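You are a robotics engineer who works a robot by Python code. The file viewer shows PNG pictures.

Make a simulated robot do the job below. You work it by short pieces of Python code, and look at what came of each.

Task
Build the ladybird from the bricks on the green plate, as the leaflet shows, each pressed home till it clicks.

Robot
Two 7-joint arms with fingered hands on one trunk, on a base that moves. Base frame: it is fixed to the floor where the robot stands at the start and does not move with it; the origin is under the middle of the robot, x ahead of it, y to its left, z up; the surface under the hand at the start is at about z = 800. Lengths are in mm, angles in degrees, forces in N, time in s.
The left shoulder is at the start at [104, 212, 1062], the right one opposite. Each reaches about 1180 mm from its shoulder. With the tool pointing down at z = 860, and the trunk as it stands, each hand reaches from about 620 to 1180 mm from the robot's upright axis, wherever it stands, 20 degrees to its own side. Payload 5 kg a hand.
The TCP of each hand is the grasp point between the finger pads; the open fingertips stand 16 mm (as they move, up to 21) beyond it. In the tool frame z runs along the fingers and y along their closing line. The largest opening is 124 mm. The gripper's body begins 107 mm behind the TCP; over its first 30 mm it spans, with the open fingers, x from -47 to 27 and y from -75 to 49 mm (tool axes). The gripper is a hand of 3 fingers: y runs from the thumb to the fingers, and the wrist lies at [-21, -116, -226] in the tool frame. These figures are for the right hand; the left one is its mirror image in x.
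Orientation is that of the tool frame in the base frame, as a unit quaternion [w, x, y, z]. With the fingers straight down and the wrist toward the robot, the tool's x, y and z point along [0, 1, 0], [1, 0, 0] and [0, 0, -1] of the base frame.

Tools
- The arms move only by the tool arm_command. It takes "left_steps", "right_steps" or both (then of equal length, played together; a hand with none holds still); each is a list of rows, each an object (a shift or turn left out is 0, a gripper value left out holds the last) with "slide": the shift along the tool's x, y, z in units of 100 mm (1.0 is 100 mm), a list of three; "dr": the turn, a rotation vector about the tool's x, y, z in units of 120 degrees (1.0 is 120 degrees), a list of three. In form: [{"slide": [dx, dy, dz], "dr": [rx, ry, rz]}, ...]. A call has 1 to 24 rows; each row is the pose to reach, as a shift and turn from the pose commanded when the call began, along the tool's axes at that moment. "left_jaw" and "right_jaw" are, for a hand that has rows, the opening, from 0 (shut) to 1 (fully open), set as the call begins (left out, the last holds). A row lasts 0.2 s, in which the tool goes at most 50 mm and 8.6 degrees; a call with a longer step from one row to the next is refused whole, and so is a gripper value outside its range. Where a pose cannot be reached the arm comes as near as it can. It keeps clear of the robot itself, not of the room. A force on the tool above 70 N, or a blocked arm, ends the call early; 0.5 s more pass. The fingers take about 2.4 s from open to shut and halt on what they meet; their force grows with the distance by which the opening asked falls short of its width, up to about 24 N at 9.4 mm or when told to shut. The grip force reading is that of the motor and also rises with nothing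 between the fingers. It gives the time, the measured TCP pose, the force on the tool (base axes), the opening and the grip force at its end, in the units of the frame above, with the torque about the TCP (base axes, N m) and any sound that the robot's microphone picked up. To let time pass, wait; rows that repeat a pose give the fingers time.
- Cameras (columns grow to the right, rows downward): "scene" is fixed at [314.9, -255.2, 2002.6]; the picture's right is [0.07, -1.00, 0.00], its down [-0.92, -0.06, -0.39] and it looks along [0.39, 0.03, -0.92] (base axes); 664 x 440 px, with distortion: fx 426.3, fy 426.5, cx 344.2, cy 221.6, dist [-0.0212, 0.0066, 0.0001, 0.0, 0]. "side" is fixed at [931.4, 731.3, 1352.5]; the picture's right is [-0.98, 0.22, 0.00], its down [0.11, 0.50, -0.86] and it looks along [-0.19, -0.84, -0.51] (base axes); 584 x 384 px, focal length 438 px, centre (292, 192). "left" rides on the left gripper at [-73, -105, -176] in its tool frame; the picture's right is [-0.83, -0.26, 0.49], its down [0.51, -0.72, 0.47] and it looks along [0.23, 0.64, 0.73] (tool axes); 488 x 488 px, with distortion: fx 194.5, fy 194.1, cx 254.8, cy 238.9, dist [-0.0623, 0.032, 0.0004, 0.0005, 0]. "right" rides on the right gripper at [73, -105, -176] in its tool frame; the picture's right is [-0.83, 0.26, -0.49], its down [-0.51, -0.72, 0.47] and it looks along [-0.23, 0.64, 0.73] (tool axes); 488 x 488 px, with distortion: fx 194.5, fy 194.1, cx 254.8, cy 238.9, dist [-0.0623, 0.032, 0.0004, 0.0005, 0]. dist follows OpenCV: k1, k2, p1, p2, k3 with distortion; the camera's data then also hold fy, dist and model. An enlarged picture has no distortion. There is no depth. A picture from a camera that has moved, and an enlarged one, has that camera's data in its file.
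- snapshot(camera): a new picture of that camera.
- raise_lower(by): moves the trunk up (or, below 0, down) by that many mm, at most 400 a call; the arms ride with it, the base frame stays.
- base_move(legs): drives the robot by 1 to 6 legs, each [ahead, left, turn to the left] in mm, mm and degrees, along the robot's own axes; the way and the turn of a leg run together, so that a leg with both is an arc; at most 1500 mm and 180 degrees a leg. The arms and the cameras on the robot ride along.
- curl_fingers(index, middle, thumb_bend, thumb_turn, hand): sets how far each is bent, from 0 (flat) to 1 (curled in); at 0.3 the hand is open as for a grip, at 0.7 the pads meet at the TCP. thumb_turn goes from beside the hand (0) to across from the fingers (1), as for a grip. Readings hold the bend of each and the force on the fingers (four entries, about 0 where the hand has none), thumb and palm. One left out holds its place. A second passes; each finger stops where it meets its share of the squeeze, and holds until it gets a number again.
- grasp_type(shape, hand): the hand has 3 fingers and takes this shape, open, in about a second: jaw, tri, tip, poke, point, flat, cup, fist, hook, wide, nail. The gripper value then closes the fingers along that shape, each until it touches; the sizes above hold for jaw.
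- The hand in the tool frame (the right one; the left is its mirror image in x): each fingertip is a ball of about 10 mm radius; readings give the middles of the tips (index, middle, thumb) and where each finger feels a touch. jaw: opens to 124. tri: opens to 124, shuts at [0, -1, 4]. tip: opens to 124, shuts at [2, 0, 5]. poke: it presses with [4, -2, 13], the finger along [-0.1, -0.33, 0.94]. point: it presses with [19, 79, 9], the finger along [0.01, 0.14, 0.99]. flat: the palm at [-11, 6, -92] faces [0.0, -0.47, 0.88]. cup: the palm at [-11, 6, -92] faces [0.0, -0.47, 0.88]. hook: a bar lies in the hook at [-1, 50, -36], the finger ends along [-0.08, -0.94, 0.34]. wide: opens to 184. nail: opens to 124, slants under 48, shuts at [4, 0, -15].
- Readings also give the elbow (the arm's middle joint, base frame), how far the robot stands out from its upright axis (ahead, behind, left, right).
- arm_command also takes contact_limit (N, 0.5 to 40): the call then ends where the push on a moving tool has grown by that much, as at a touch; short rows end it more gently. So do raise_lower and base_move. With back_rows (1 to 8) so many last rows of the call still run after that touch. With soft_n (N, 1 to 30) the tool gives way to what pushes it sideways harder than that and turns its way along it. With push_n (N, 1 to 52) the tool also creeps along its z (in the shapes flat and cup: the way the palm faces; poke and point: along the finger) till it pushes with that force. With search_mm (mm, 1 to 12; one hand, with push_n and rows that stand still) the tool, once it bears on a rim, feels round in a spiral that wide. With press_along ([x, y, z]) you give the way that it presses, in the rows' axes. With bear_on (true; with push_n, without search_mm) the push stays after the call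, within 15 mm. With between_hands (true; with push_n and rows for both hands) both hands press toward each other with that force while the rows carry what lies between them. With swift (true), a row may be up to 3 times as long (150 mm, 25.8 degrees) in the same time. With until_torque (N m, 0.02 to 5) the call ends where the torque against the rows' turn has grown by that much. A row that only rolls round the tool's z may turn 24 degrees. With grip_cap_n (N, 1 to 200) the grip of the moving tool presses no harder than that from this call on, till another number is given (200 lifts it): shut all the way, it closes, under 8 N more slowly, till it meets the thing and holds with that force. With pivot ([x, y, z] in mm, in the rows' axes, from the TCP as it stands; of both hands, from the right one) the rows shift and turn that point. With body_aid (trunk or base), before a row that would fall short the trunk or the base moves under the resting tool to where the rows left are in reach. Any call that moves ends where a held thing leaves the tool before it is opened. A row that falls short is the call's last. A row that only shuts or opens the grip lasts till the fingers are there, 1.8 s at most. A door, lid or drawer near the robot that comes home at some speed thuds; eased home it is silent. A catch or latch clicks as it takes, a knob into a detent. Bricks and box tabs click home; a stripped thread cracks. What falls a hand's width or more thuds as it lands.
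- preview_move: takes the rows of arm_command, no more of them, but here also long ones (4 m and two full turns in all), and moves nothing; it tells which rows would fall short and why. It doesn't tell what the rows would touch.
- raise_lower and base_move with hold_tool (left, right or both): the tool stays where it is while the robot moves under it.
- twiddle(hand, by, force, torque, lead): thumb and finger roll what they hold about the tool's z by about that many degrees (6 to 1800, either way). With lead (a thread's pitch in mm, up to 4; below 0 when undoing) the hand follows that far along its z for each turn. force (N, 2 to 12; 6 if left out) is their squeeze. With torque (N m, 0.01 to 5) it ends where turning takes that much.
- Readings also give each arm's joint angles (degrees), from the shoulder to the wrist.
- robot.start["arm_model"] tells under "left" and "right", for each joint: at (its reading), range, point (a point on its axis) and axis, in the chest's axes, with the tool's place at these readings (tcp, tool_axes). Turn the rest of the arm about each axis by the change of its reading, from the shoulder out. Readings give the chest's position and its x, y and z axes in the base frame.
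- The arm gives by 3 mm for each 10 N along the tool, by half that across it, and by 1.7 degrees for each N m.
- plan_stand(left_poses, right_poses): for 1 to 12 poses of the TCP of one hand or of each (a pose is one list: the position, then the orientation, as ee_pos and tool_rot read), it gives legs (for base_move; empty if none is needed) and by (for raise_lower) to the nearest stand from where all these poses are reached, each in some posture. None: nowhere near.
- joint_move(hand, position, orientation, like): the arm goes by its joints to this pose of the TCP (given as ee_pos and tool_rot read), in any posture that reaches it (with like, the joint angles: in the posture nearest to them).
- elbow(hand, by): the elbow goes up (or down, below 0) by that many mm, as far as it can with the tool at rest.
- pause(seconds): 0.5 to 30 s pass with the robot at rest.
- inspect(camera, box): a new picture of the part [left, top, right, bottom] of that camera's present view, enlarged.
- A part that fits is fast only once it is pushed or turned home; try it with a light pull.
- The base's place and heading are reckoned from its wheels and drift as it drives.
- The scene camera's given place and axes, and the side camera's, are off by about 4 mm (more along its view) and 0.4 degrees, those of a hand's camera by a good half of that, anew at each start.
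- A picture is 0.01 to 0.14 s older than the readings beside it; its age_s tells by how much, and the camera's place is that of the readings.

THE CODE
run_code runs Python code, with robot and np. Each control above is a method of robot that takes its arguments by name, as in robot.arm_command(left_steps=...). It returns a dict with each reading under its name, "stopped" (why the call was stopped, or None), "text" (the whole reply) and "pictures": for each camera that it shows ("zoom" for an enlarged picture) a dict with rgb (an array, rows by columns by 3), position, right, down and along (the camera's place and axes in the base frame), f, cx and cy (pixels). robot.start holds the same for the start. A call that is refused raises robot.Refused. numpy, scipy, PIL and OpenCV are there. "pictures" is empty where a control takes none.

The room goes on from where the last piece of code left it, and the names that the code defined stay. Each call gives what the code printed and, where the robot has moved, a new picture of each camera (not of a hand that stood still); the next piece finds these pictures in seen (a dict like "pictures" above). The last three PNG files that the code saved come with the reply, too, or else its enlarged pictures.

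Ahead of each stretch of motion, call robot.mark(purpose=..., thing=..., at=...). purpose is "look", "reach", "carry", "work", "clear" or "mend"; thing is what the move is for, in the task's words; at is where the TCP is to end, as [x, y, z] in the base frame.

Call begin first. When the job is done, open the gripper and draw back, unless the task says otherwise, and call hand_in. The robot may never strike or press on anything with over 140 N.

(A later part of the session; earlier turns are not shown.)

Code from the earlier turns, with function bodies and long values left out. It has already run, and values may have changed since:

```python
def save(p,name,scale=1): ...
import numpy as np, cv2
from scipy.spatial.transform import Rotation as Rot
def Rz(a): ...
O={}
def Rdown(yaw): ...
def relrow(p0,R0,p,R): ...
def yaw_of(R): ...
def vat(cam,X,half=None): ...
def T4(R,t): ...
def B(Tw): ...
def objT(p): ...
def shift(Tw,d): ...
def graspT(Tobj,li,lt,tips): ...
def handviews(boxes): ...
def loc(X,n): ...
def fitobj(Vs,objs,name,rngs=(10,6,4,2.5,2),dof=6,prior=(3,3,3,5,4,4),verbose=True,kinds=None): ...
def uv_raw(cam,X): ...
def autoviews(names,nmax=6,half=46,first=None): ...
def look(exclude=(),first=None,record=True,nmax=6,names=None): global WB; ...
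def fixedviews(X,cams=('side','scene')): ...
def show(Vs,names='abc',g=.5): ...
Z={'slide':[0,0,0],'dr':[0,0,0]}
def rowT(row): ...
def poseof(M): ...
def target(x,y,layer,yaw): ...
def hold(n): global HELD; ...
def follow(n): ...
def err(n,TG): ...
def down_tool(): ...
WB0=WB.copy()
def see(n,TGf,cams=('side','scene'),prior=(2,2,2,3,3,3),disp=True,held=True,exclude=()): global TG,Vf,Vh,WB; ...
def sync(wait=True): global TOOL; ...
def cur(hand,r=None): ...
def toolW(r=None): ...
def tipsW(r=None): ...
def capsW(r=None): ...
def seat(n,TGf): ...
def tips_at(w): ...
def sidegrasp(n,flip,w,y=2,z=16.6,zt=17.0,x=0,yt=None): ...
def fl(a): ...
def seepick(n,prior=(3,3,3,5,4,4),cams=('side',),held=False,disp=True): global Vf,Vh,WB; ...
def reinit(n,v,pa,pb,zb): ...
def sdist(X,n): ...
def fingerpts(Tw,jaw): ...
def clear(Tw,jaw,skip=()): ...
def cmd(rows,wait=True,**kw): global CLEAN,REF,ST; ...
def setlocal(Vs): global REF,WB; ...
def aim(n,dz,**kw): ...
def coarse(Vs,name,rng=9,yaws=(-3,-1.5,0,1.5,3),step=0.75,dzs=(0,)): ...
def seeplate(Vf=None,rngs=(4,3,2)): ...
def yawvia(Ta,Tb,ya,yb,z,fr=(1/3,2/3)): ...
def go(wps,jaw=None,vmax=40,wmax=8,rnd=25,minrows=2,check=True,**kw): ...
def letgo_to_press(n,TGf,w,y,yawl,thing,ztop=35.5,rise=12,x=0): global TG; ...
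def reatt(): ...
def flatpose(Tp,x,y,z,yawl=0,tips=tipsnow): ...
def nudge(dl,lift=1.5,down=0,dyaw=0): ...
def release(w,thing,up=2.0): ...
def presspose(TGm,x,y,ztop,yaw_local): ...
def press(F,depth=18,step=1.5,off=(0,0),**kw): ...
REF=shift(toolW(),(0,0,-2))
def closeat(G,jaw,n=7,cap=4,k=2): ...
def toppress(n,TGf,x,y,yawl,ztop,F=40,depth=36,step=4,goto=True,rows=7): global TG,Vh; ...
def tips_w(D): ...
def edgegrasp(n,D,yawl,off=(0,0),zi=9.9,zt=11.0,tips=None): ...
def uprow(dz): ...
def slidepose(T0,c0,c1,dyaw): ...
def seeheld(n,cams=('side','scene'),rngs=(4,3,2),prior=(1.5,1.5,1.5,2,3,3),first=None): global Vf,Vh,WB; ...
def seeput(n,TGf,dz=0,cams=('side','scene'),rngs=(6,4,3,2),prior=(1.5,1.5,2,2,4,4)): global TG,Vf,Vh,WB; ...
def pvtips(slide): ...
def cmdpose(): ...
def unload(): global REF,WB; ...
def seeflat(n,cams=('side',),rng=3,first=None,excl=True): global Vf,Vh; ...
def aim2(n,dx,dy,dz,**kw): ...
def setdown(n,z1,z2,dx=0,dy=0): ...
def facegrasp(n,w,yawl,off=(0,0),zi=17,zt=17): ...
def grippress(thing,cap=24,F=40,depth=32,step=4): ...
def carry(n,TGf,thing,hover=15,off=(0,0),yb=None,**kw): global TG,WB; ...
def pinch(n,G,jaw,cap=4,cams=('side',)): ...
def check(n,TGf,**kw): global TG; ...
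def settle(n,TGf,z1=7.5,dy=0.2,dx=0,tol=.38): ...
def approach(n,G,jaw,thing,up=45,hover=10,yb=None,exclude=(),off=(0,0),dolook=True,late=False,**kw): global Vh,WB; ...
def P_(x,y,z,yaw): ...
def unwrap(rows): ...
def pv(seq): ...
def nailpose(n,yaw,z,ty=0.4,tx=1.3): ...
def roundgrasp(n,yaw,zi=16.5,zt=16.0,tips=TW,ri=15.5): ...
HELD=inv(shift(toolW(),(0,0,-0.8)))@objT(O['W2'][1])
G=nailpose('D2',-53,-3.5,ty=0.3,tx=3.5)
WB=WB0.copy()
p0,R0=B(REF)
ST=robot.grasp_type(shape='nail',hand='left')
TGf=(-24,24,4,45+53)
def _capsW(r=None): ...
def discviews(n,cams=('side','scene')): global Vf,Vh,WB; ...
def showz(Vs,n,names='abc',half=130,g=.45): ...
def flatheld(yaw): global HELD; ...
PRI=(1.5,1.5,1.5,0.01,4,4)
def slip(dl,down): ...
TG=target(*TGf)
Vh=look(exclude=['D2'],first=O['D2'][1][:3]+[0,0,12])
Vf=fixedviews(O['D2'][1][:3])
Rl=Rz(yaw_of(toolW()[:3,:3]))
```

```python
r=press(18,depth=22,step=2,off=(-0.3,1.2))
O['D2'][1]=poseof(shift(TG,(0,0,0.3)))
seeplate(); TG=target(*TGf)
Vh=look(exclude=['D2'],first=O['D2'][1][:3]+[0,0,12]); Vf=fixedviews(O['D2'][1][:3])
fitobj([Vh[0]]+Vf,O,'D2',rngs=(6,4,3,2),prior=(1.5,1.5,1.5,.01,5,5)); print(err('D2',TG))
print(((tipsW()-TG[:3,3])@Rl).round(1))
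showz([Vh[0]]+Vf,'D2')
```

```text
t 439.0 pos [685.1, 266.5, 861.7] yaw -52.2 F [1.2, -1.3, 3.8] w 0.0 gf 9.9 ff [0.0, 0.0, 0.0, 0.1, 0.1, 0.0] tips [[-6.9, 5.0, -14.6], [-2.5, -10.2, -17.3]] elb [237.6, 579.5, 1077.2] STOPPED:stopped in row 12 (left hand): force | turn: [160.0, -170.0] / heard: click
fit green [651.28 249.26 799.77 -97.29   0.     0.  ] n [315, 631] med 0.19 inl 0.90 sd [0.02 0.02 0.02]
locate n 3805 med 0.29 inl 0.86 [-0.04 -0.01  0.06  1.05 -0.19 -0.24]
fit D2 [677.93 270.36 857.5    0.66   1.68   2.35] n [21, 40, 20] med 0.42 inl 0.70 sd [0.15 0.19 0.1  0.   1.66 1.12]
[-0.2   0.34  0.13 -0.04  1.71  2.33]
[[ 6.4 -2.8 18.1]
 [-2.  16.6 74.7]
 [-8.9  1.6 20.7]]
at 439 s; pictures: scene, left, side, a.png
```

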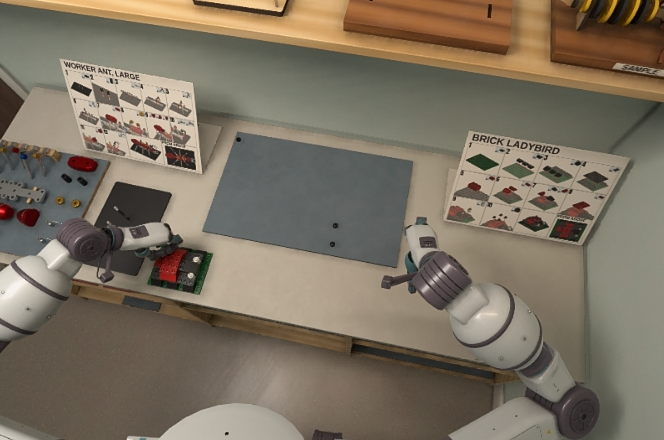

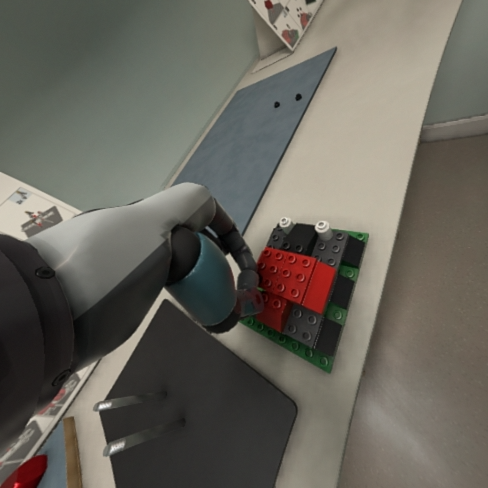

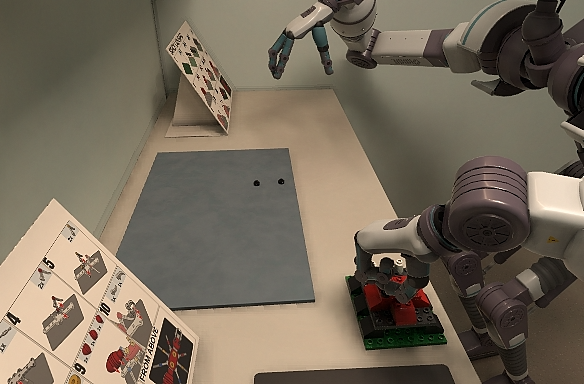

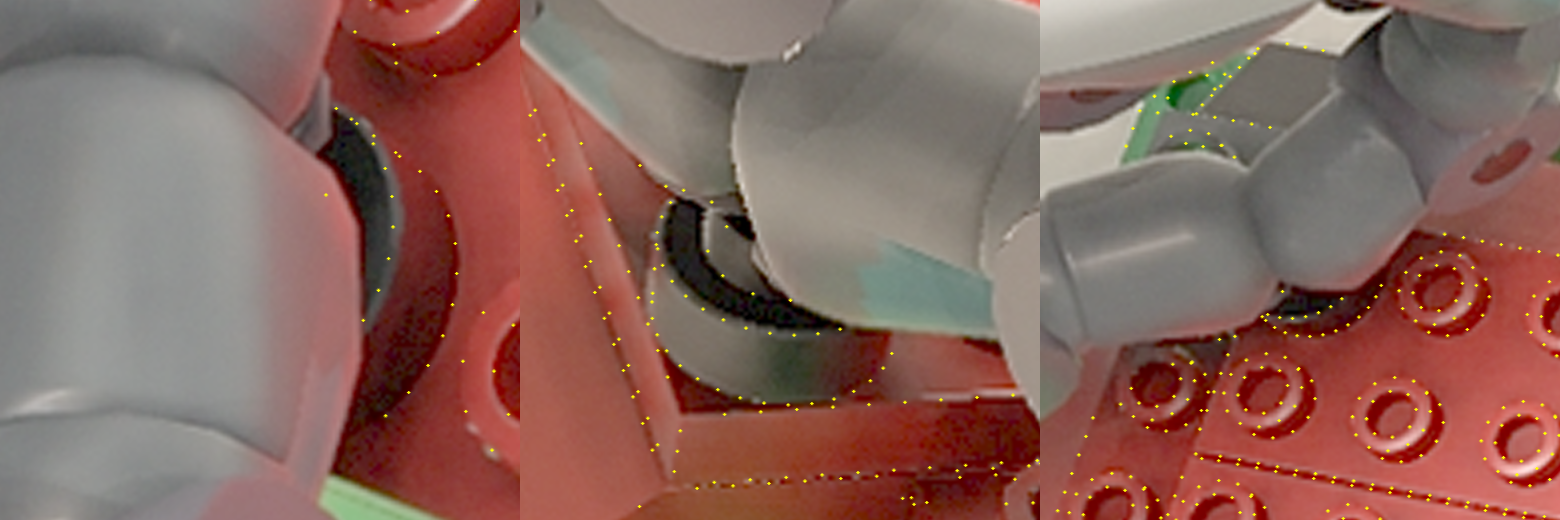

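```python
seat('D2',TGf)
def discapproach(n,yaw,thing,tx=3.6,via=()):
    global G,WB,Vh,Vf,Rl,p0,R0
    G=nailpose(n,yaw,-4.6,ty=0.3,tx=tx); unload(); WB=WB0.copy()
    robot.mark(purpose='reach',thing=thing,at=fl(B(G)[0]))
    go([B(shift(REF,(0,0,30)))]+[B(v) for v in via]+[B(shift(G,(0,0,60))),B(shift(G,(0,0,17)))],jaw=24/124,grip_cap_n=8)
    seeplate()
    Vh=look(first=O[n][1][:3]+[0,0,6]); Vf=fixedviews(O[n][1][:3])
    Rl=Rz(yaw); print(((tipsW()-O[n][1][:3])@Rl).round(1), 'to go',G[:3,3]-toolW()[:3,3],'dz',toolW()[2,3]-ST['left_ee_pos'][2])
discapproach('D4',-46,'second black round plate')
Vq=fixedviews(O['D2'][1][:3]); p_=O['D2'][1].copy(); fitobj(Vq,O,'D2',rngs=(4,3,2),prior=(1.5,1.5,1.5,.01,5,5)); print('D2 seat',err('D2',target(*TGf))); O['D2'][1]=p_
show([Vh[0]]+Vf[:1]+Vq[:1])
```

```text
cmdpose res 0.2 vs reading [-0.8  1.1 -2. ] [ 0.26 -0.01 -0.11]
t 442.6 pos [756.2, -194.5, 819.7] yaw -46.2 F [-0.3, -0.7, -0.4] w 22.6 gf 0.0 ff [0.0, 0.0, 0.0, 0.0, 0.1, 0.1] tips [[-4.1, 21.9, -13.6], [-3.3, -23.5, -15.4]] elb [562.6, 326.6, 1050.0] | turn: [190.0, -140.0]
fit green [651.26 249.28 799.77 -97.29   0.     0.  ] n [301, 427] med 0.19 inl 0.90 sd [0.03 0.03 0.02]
locate n 62 med 0.20 inl 0.89 [-0.01  0.01 -0.02 -0.75 -0.08 -0.2 ]
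[[ 20.8  -0.6  25.8]
 [ -4.8  16.8  69.6]
 [-24.6   0.3  27.6]] to go [  1.09  -0.91 -16.79] dz 0.10976620113490299
fit D2 [678.04 269.77 857.09   0.71  -0.7   -0.07] n [77, 6] med 0.22 inl 0.91 sd [0.29 0.51 0.52 0.   0.84 0.82]
D2 seat [-0.07 -0.27 -0.28 -0.   -0.7  -0.06]
at 443 s; pictures: scene, left, side, a.png, b.png, c.png
```

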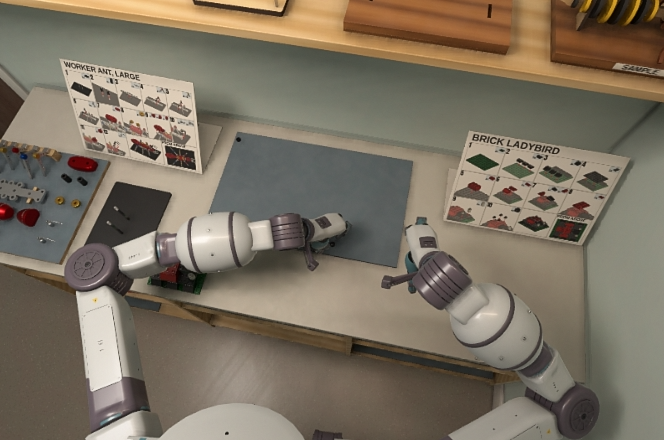

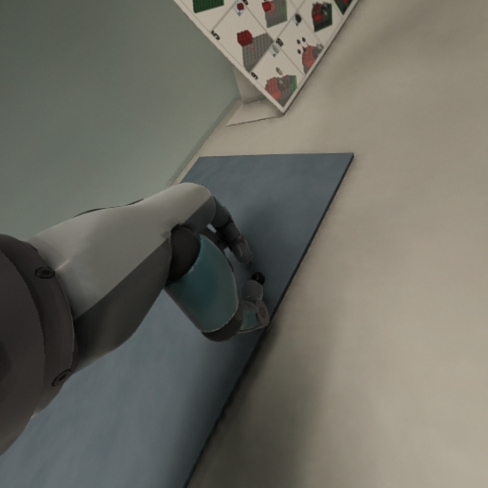

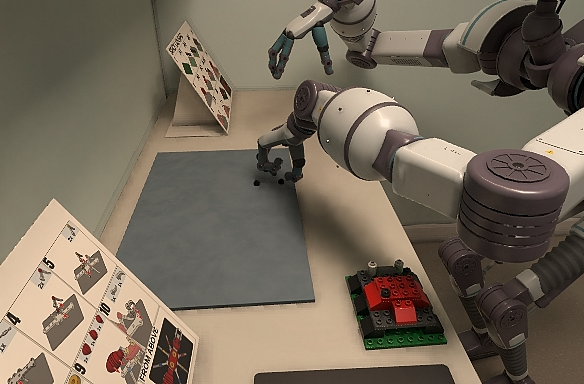

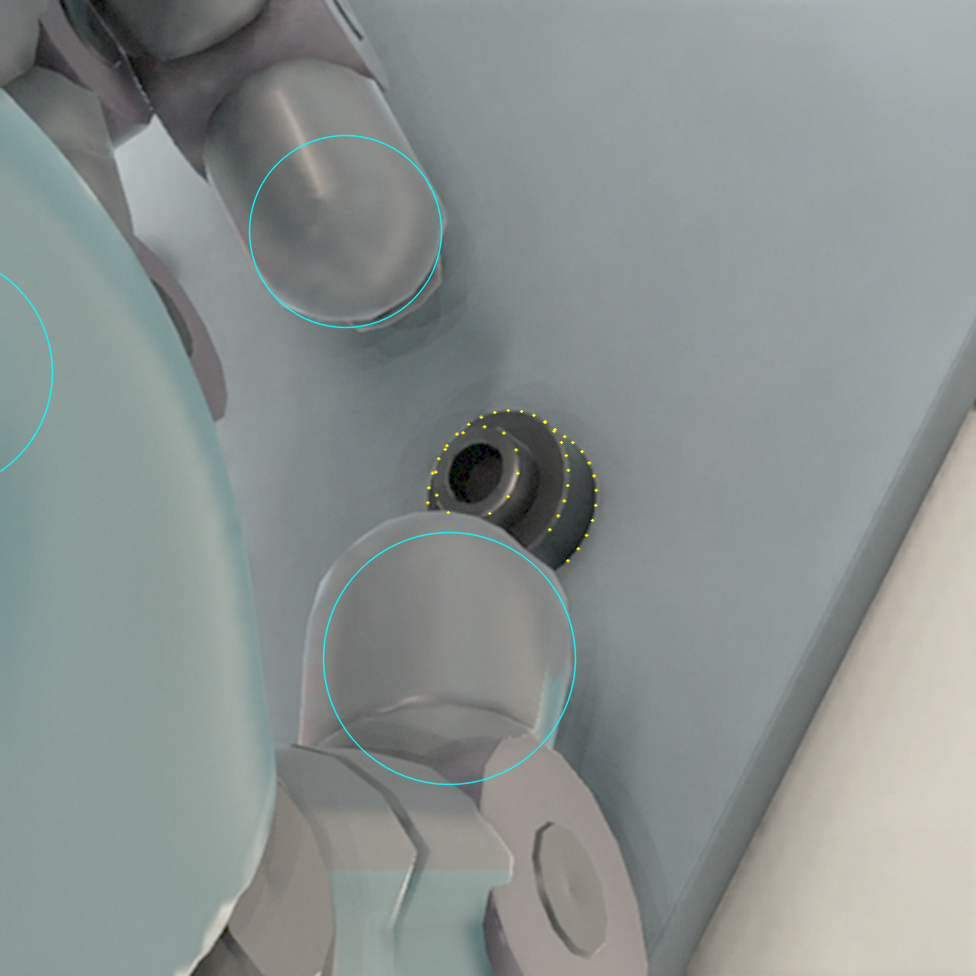

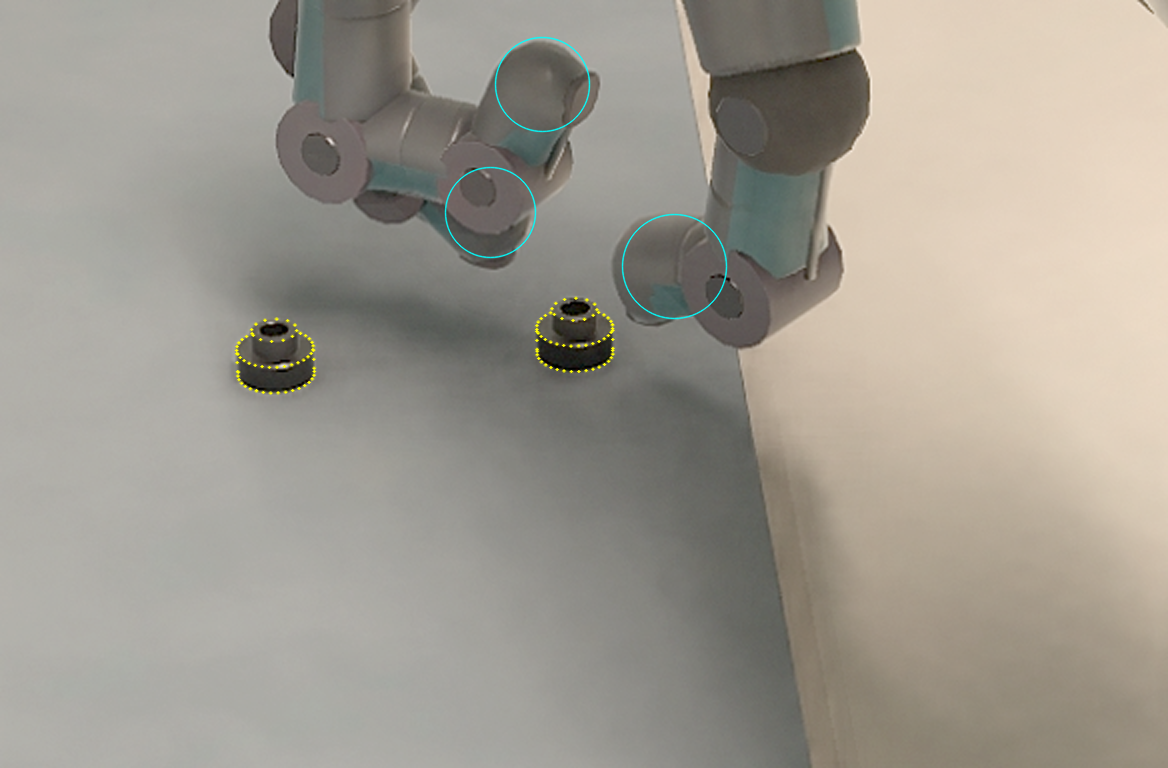

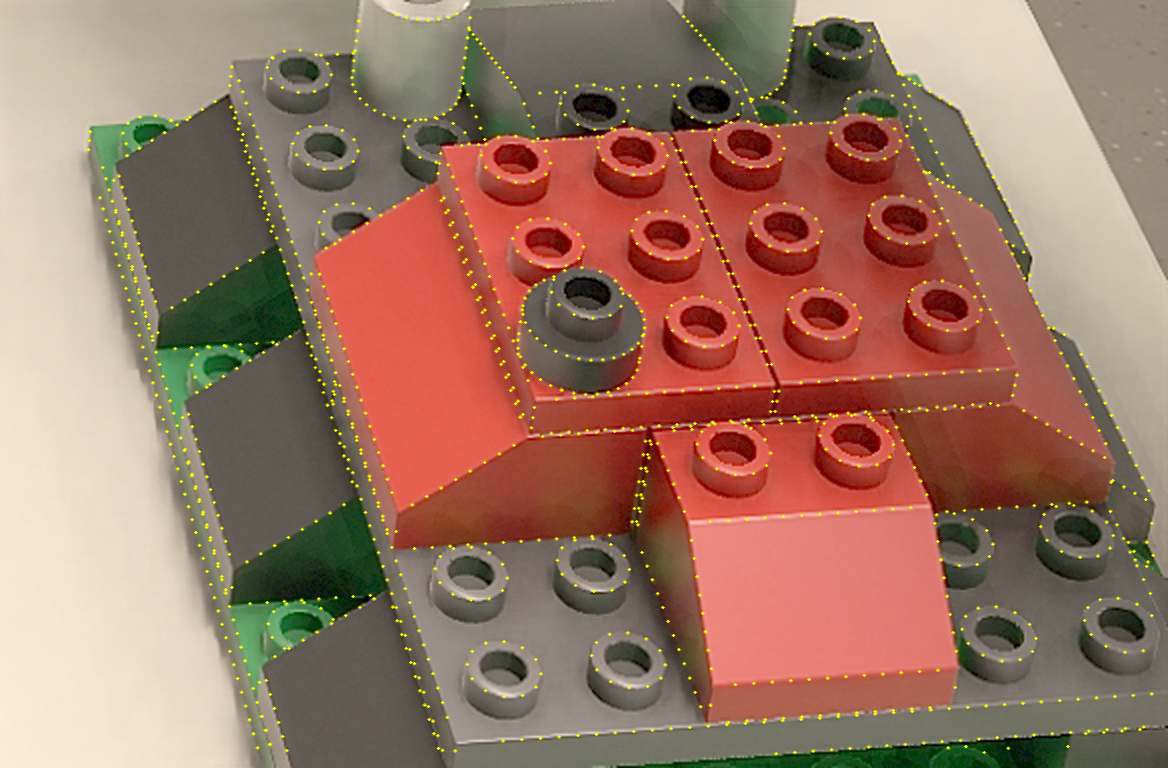

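```python
def discpick(n,thing,TGf,gain=0.6,up=1.3):
    global Vh,Vf,TG
    d=G[:3,3]-toolW()[:3,3]; A=shift(G,(-(1-gain)*d[0],-(1-gain)*d[1],up))
    go([B(A)],vmax=8,check=False)
    cmd([Z]*4,push_n=3)
    if ST['left_contact_force'][2]<1.3 and ST['left_finger forces'][0]<1: cmd([Z]*3,push_n=3)
    Vh=look(first=O[n][1][:3]+[0,0,6]); tl=((tipsW()-O[n][1][:3])@Rl)[[0,2]]; print(tl.round(1))
    assert np.abs(tl[:,:2].mean(0)).max()<3 and tl[0,2]<12
    cmd([Z]*2,left_jaw=0,grip_cap_n=5,push_n=3)
    if ST['left_finger forces'][0]<1 or ST['left_finger forces'][4]<1: cmd([Z]*2)
    assert ST['left_grip_width']>6 and min(ST['left_finger forces'][0],ST['left_finger forces'][4])>1
    TG=target(*TGf); robot.mark(purpose='carry',thing=thing,at=fl(TG[:3,3]+[2,-5,-2]))
    cmd([uprow(1),uprow(2),uprow(3),uprow(5),uprow(10),uprow(18)])
TGf=(8,-24,4,51+46)
discpick('D4','second black round plate',TGf)
HELD=T4(Rdown(-46).T,[-3.7,-1,-4.15]); WB=WB0.copy(); follow('D4')
v=vat('left',O['D4'][1][:3]+[0,0,6]); Vf=fixedviews(O['D4'][1][:3],('side',))
save(v['rgb'],'a.png',2); save(Vf[0]['rgb'],'b.png',2)
```

```text
t 443.7 pos [757.4, -196.5, 805.0] yaw -45.6 F [0.1, 1.1, 0.5] w 22.6 gf 0.0 ff [0.0, 0.1, 0.0, 0.1, 0.1, 0.0] tips [[-4.1, 21.9, -13.6], [-3.3, -23.5, -15.4]] elb [561.7, 324.4, 1042.5] | turn: [190.0, -140.0]
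t 444.7 pos [758.6, -196.5, 802.5] yaw -45.6 F [0.7, -0.5, 2.3] w 23.2 gf 0.1 ff [2.6, 0.1, 0.0, 0.0, 0.0, 0.1] tips [[-5.0, 22.2, -14.9], [-3.3, -23.5, -15.4]] elb [561.1, 324.5, 1043.7] | left_mean force: [0.5, -0.02, 1.48] / left_touch: [[-10.3, 15.9, -5.0], -, -] / turn: [190.0, -140.0]
locate n 65 med 0.26 inl 0.88 [-0.07 -0.01  0.01 -0.56  0.76 -0.7 ]
[[ 23.7  -0.6  10.7]
 [-22.    0.8  10.9]]
t 446.0 pos [757.4, -195.8, 801.6] yaw -45.6 F [-0.4, -0.4, 1.4] w 11.7 gf 5.0 ff [4.2, 0.1, 0.0, 0.1, 2.6, 0.0] tips [[-6.1, 13.6, -14.7], [-3.1, -16.4, -17.8]] elb [562.9, 324.9, 1042.3] | left_mean force: [0.47, -0.89, 2.69] / left_touch: [[-5.5, 7.1, -9.9], -, [-4.2, -8.2, -12.7]] / turn: [190.0, -140.0]
t 447.7 pos [757.6, -195.6, 820.9] yaw -45.7 F [-0.1, 0.4, 1.1] w 9.9 gf 5.0 ff [3.2, 0.0, 0.0, 0.0, 3.3, 0.1] tips [[-6.1, 13.6, -14.7], [-3.1, -16.4, -17.8]] elb [561.7, 326.6, 1049.7] | left_touch: [[-4.2, 7.3, -7.7], -, [-4.2, -9.7, -8.3]] / turn: [190.0, -140.0]
at 448 s; pictures: scene, left, side, a.png, b.png
```

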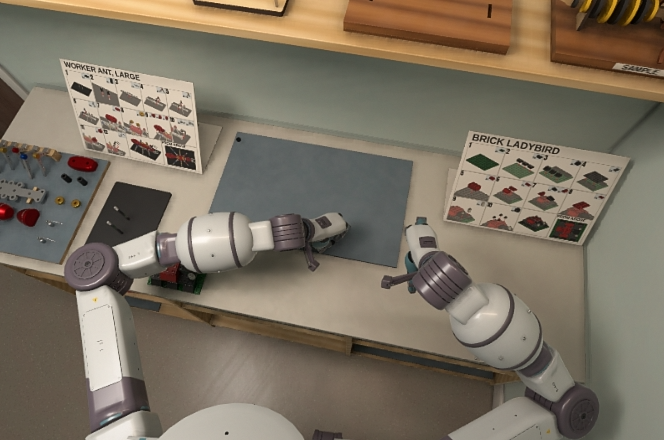

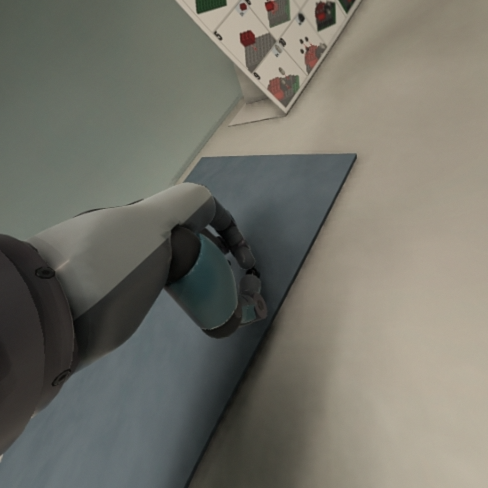

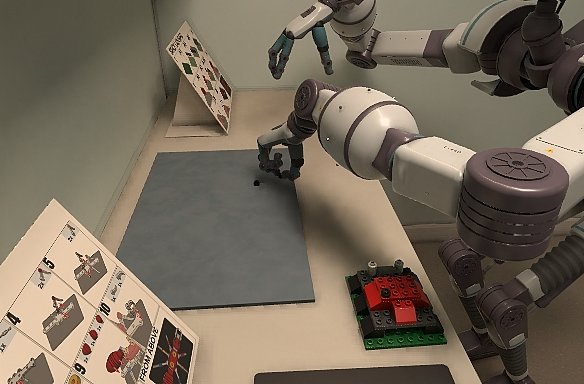

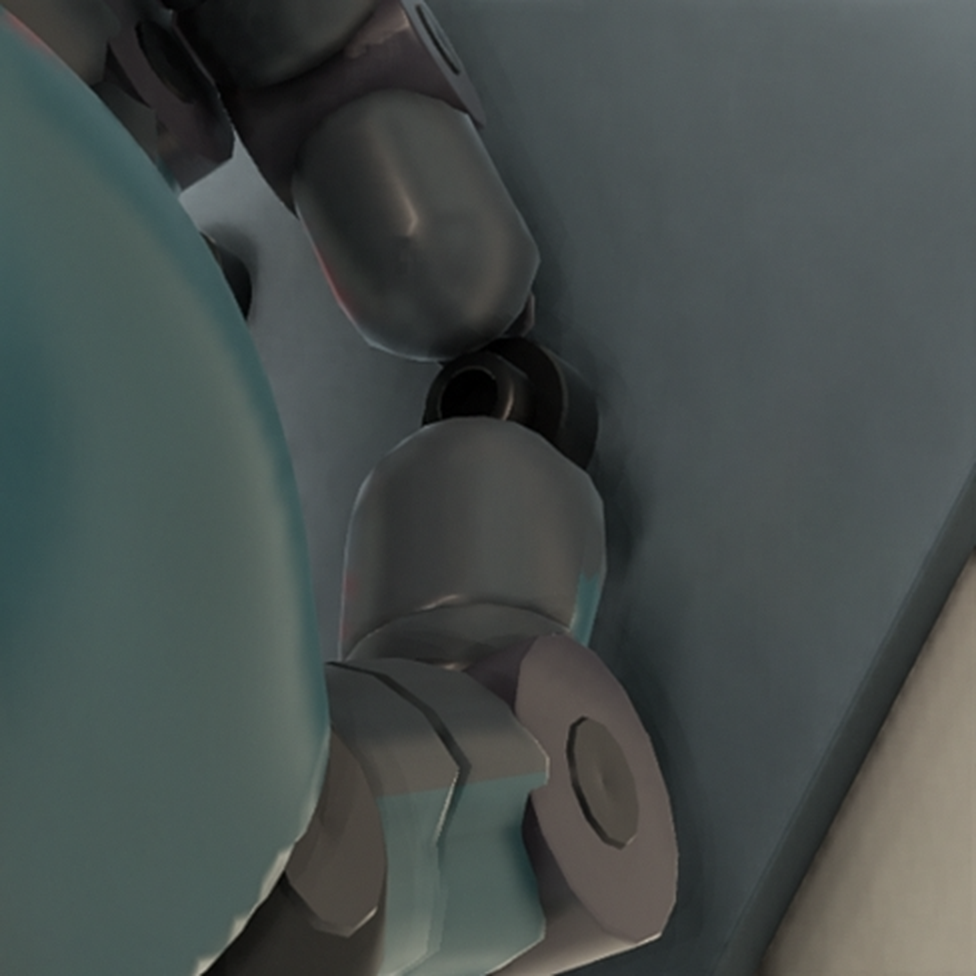

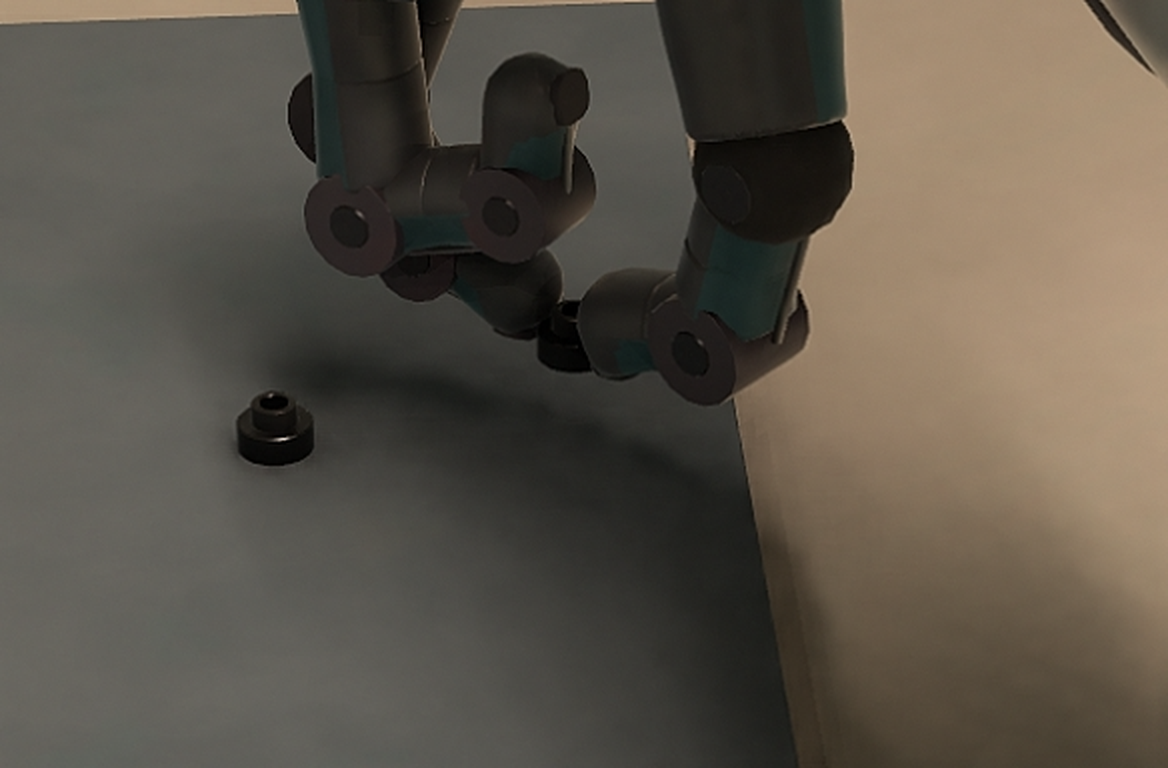

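```python
TGf=(8,-24,4,52.5+46); HELD=T4(Rdown(-46).T,[-4.3,-1,-4.1])
carry('D4',TGf,'second black round plate',hover=13)
e=check('D4',TGf,prior=PRI,rngs=(8,6,4,3,2)); print(HELD.round(2))
showz([Vh[0]]+Vf,'D4')
```

```text
cmdpose res 0.4 vs reading [ 0.3  0.4 -0.7] [ 0.45  0.12 -0.2 ]
t 451.1 pos [632.1, 240.5, 864.5] yaw -44.9 F [-0.1, -0.6, -0.9] w 9.9 gf 5.2 ff [3.2, 0.1, 0.0, 0.0, 3.1, 0.0] tips [[-6.1, 13.6, -14.7], [-3.1, -16.4, -17.8]] elb [196.7, 585.1, 1077.9] | left_touch: [[-4.0, 7.0, -8.3], -, [-4.5, -9.7, -7.6]] / turn: [180.0, -150.0]
fit green [651.27 249.29 799.77 -97.28   0.     0.  ] n [313, 572] med 0.18 inl 0.91 sd [0.02 0.03 0.02]
locate n 1918 med 0.30 inl 0.86 [-0.01  0.12 -0.    0.45  0.31 -0.75]
fit D4 [625.03 242.3  867.94   1.14  -1.42  -0.44] n [37, 43, 52] med 0.32 inl 0.83 sd [0.1  0.09 0.07 0.   0.72 0.7 ]
tips [[9.4, -11.2, 10.3], [-9.3, 12.4, 14.1]]
ERR [-1.46 -2.07 10.57 -0.08 -1.43 -0.41]
[[ 0.72  0.69  0.01 -5.19]
 [ 0.69 -0.72 -0.02 -0.7 ]
 [-0.01  0.02 -1.   -4.06]
 [ 0.    0.    0.    1.  ]]
at 451 s; pictures: scene, left, side, a.png
```

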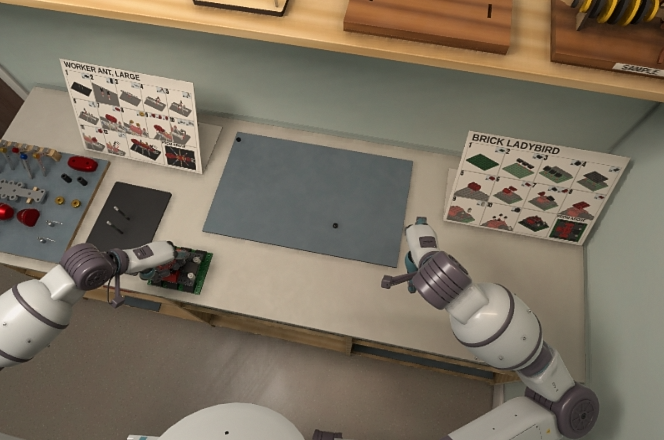

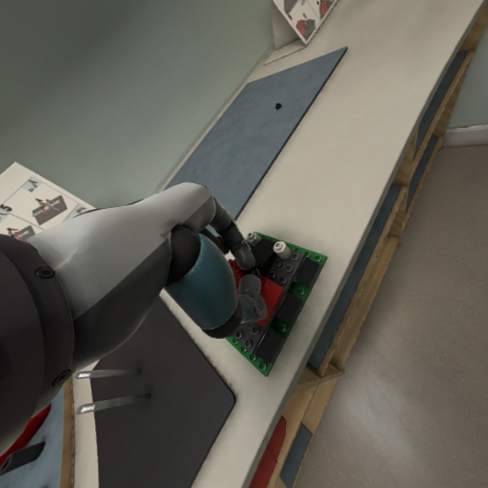

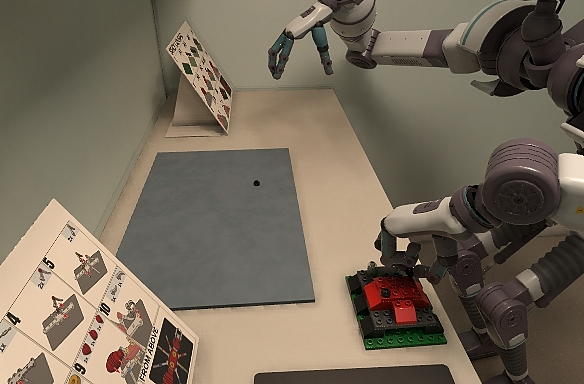

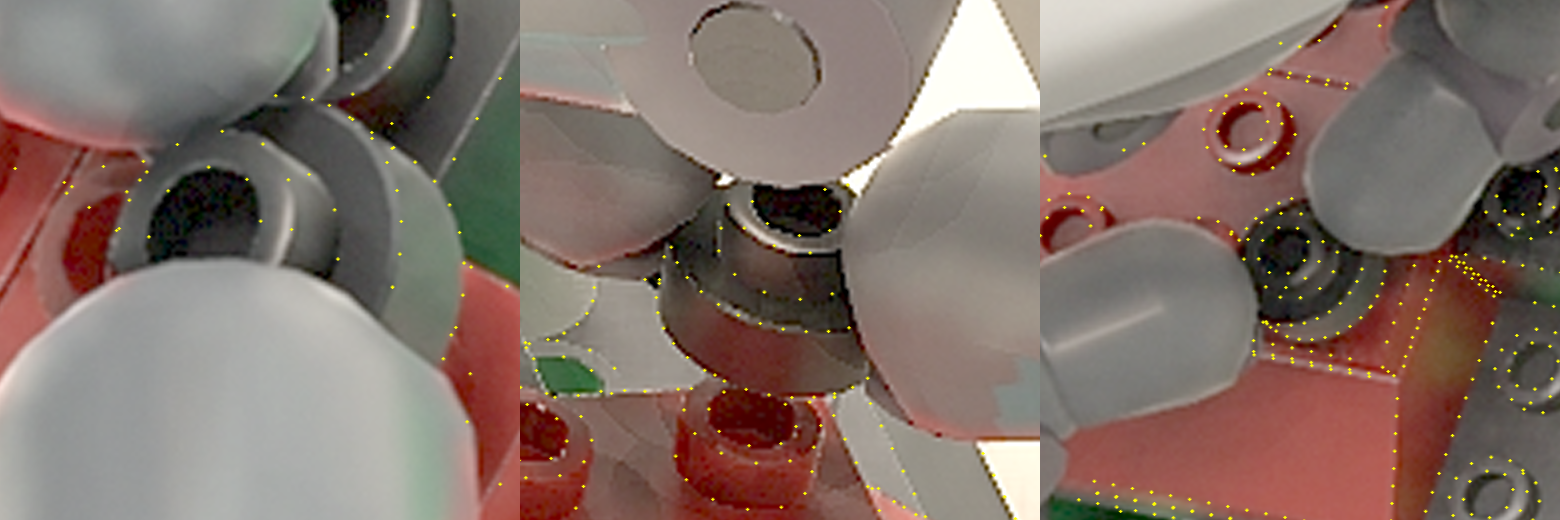

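```python
flatheld(-46)
setdown('D4',7.5,2.7,dx=-0.1,dy=-0.5)
e=check('D4',TGf,prior=PRI,rngs=(6,4,3,2)); print(HELD.round(2))
showz([Vh[0]]+Vf,'D4')
```

```text
t 451.9 pos [632.9, 243.1, 857.9] yaw -44.9 F [-0.3, 0.4, 1.5] w 10.3 gf 4.4 ff [3.4, 0.0, 0.0, 0.0, 3.8, 0.0] tips [[-6.1, 13.6, -14.7], [-3.1, -16.4, -17.8]] elb [197.9, 584.8, 1079.9] | left_touch: [[-4.2, 7.3, -8.3], -, [-4.0, -9.2, -7.6]] / turn: [180.0, -150.0]
fit green [651.27 249.29 799.77 -97.28   0.     0.  ] n [315, 575] med 0.18 inl 0.90 sd [0.02 0.02 0.02]
locate n 1813 med 0.29 inl 0.86 [-0.    0.1   0.05  0.22  0.98 -0.02]
fit D4 [626.42 243.64 861.32   1.14   1.67  -1.81] n [37, 37, 55] med 0.26 inl 0.87 sd [0.11 0.09 0.09 0.   0.79 0.74]
tips [[9.7, -10.8, 10.5], [-8.9, 12.9, 13.5]]
ERR [-0.04 -0.76  3.95 -0.07  1.63 -1.84]
[[ 0.72  0.69 -0.04 -5.12]
 [ 0.69 -0.72 -0.   -0.86]
 [-0.03 -0.03 -1.   -4.22]
 [ 0.    0.    0.    1.  ]]
at 452 s; pictures: scene, left, side, a.png
```

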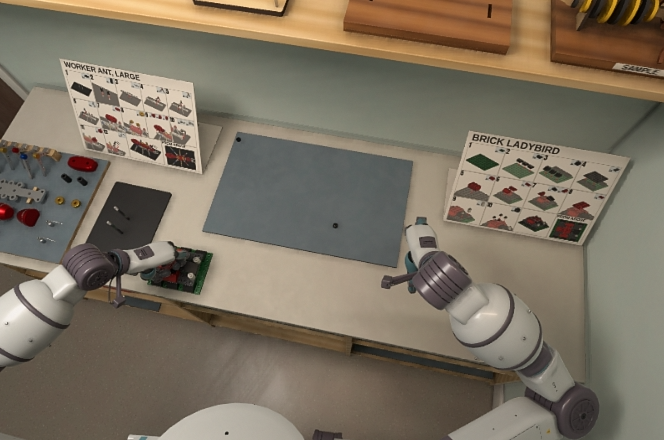

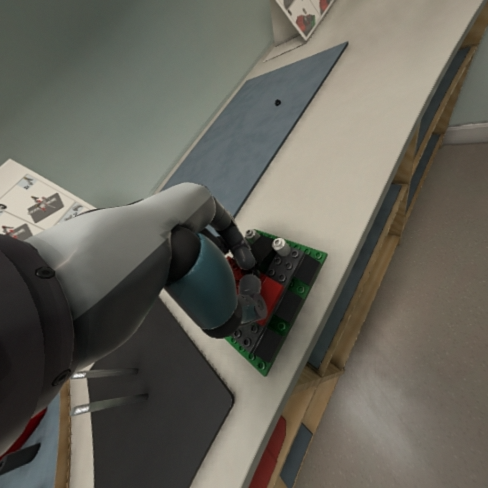

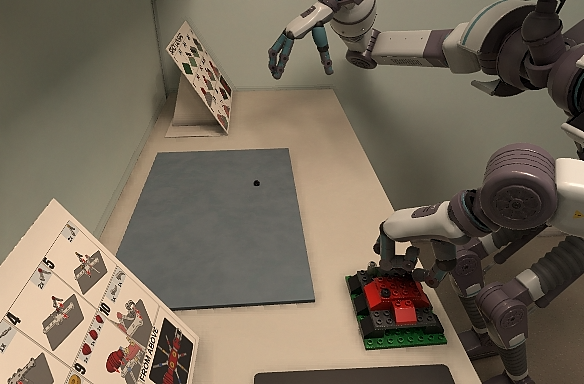

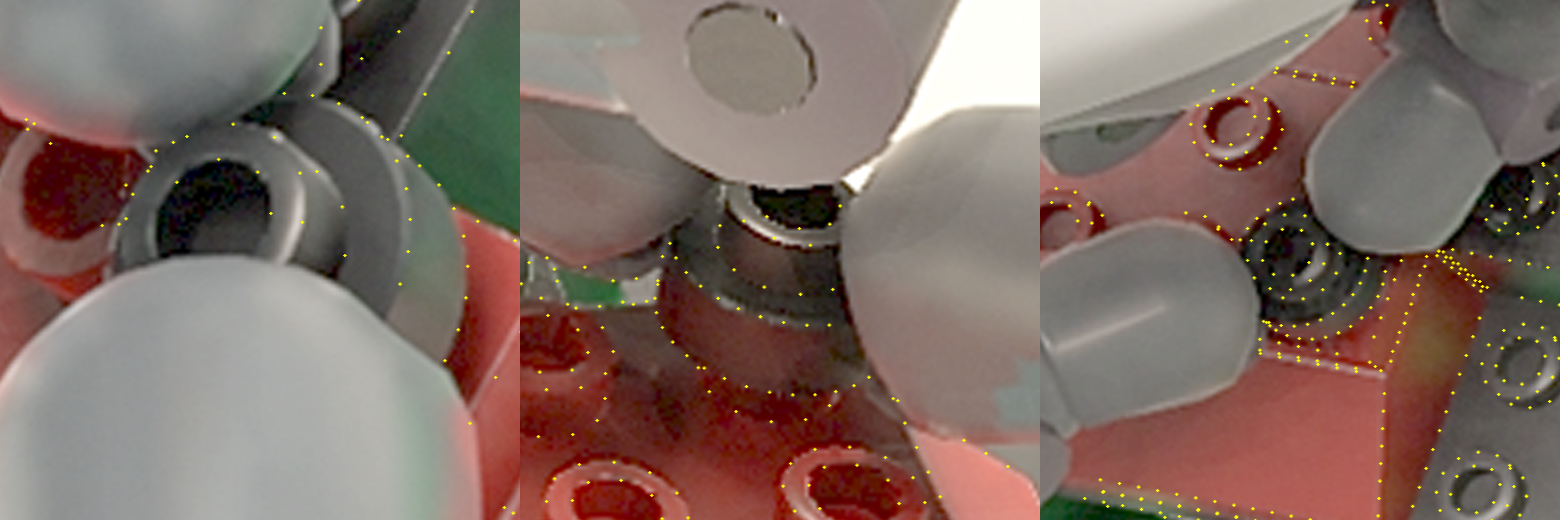

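```python
nudge([0.05,0.75],lift=0.8,down=0.8)
e=check('D4',TGf,prior=PRI,rngs=(4,3,2)); print(HELD.round(2))
showz([Vh[0]]+Vf,'D4')
```

```text
t 453.1 pos [633.1, 244.7, 857.3] yaw -44.9 F [0.8, 0.7, 1.9] w 10.2 gf 5.3 ff [3.6, 0.0, 0.1, 0.0, 3.2, 0.1] tips [[-5.8, 13.2, -14.8], [-3.1, -16.4, -17.8]] elb [196.8, 587.2, 1078.9] | left_touch: [[-4.6, 7.7, -7.5], -, [-3.7, -8.4, -7.6]] / turn: [180.0, -150.0]
fit green [651.33 249.32 799.77 -97.3    0.     0.  ] n [316, 575] med 0.17 inl 0.91 sd [0.02 0.02 0.02]
locate n 1873 med 0.29 inl 0.87 [-0.01  0.18  0.05  0.99  0.35  0.91]
fit D4 [626.57 244.36 860.59   1.15  -3.02   0.47] n [39, 35, 58] med 0.28 inl 0.84 sd [0.12 0.09 0.09 0.   0.73 0.77]
tips [[9.6, -10.5, 10.5], [-9.0, 12.4, 14.6]]
ERR [ 0.06 -0.08  3.22 -0.05 -3.01  0.54]
[[ 0.72  0.69  0.04 -5.86]
 [ 0.69 -0.72 -0.03 -0.72]
 [ 0.01  0.05 -1.   -3.82]
 [ 0.    0.    0.    1.  ]]
at 453 s; pictures: scene, side, a.png
```

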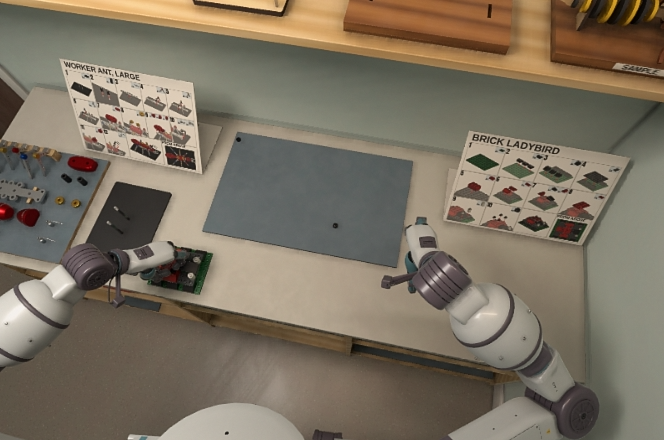

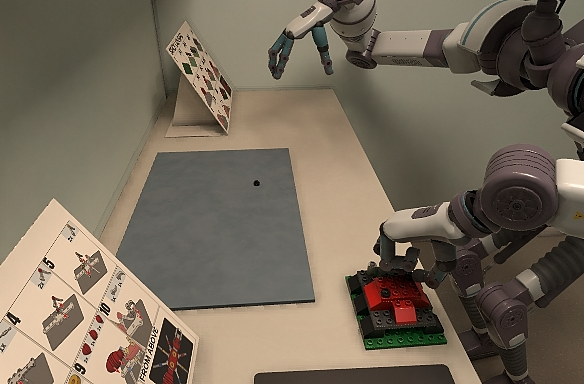

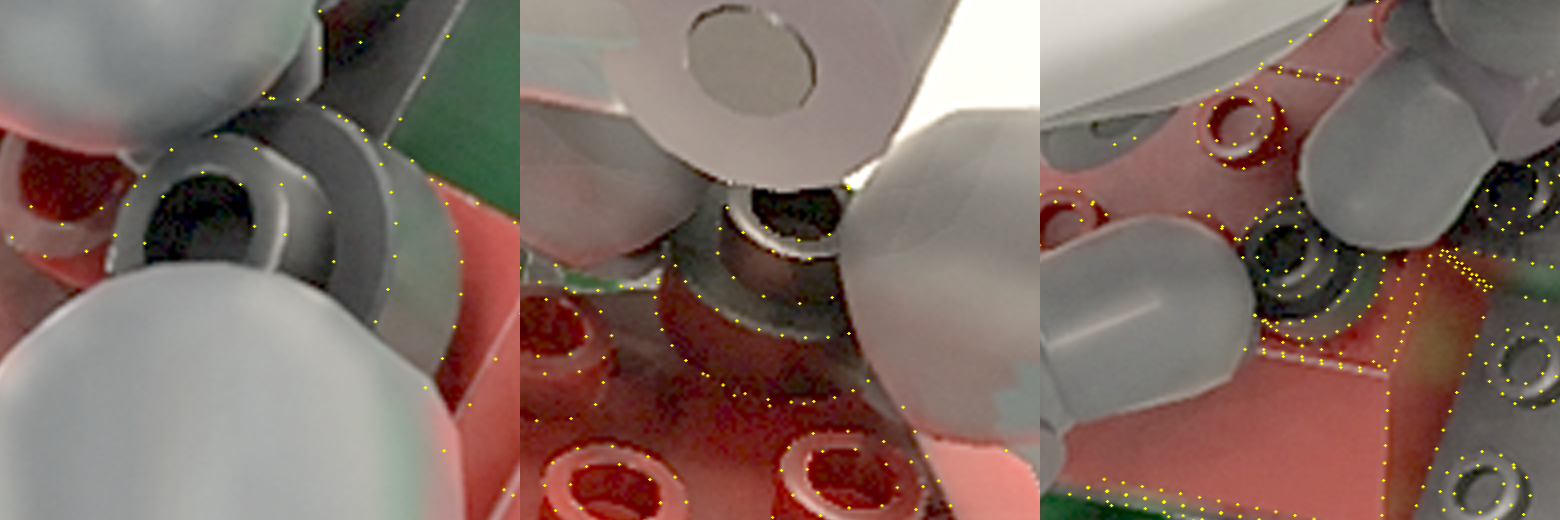

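```python
robot.mark(purpose='work',thing='second black round plate',at=fl(cur('left')[0]-[0,0,3.2]))
r=press(13,depth=15,step=1.5,off=(-0.45,-0.45),left_jaw=0,grip_cap_n=10)
e=check('D4',TGf,prior=PRI,rngs=(6,4,3,2)); print(HELD.round(2))
showz([Vh[0]]+Vf,'D4')
```

```text
t 455.4 pos [634.8, 243.8, 855.4] yaw -44.7 F [-0.1, 1.2, 2.7] w 8.6 gf 9.9 ff [10.6, 0.0, 0.0, 0.0, 8.9, 0.0] tips [[-5.8, 13.2, -14.8], [-3.1, -16.4, -17.8]] elb [197.1, 588.1, 1079.4] STOPPED:stopped in row 9 (left hand): force | left_touch: [[-3.6, 7.9, -7.5], -, [-4.3, -9.5, -7.0]] / turn: [180.0, -150.0] / heard: click
fit green [650.97 249.18 799.77 -97.25   0.     0.  ] n [318, 545] med 0.19 inl 0.90 sd [0.02 0.02 0.02]
locate n 1845 med 0.29 inl 0.86 [ 0.03  0.1   0.    1.06 -0.88  0.74]
fit D4 [626.32 244.08 857.41   1.18  -1.58  -0.81] n [42, 45, 57] med 0.26 inl 0.85 sd [0.1  0.09 0.08 0.   0.74 0.69]
tips [[9.9, -10.4, 11.0], [-8.7, 12.6, 14.8]]
ERR [ 0.17 -0.2   0.04 -0.07 -1.6  -0.77]
[[ 0.72  0.69  0.01 -5.77]
 [ 0.69 -0.72 -0.03 -0.88]
 [-0.01  0.03 -1.   -3.44]
 [ 0.    0.    0.    1.  ]]
at 455 s; pictures: scene, side, a.png
```

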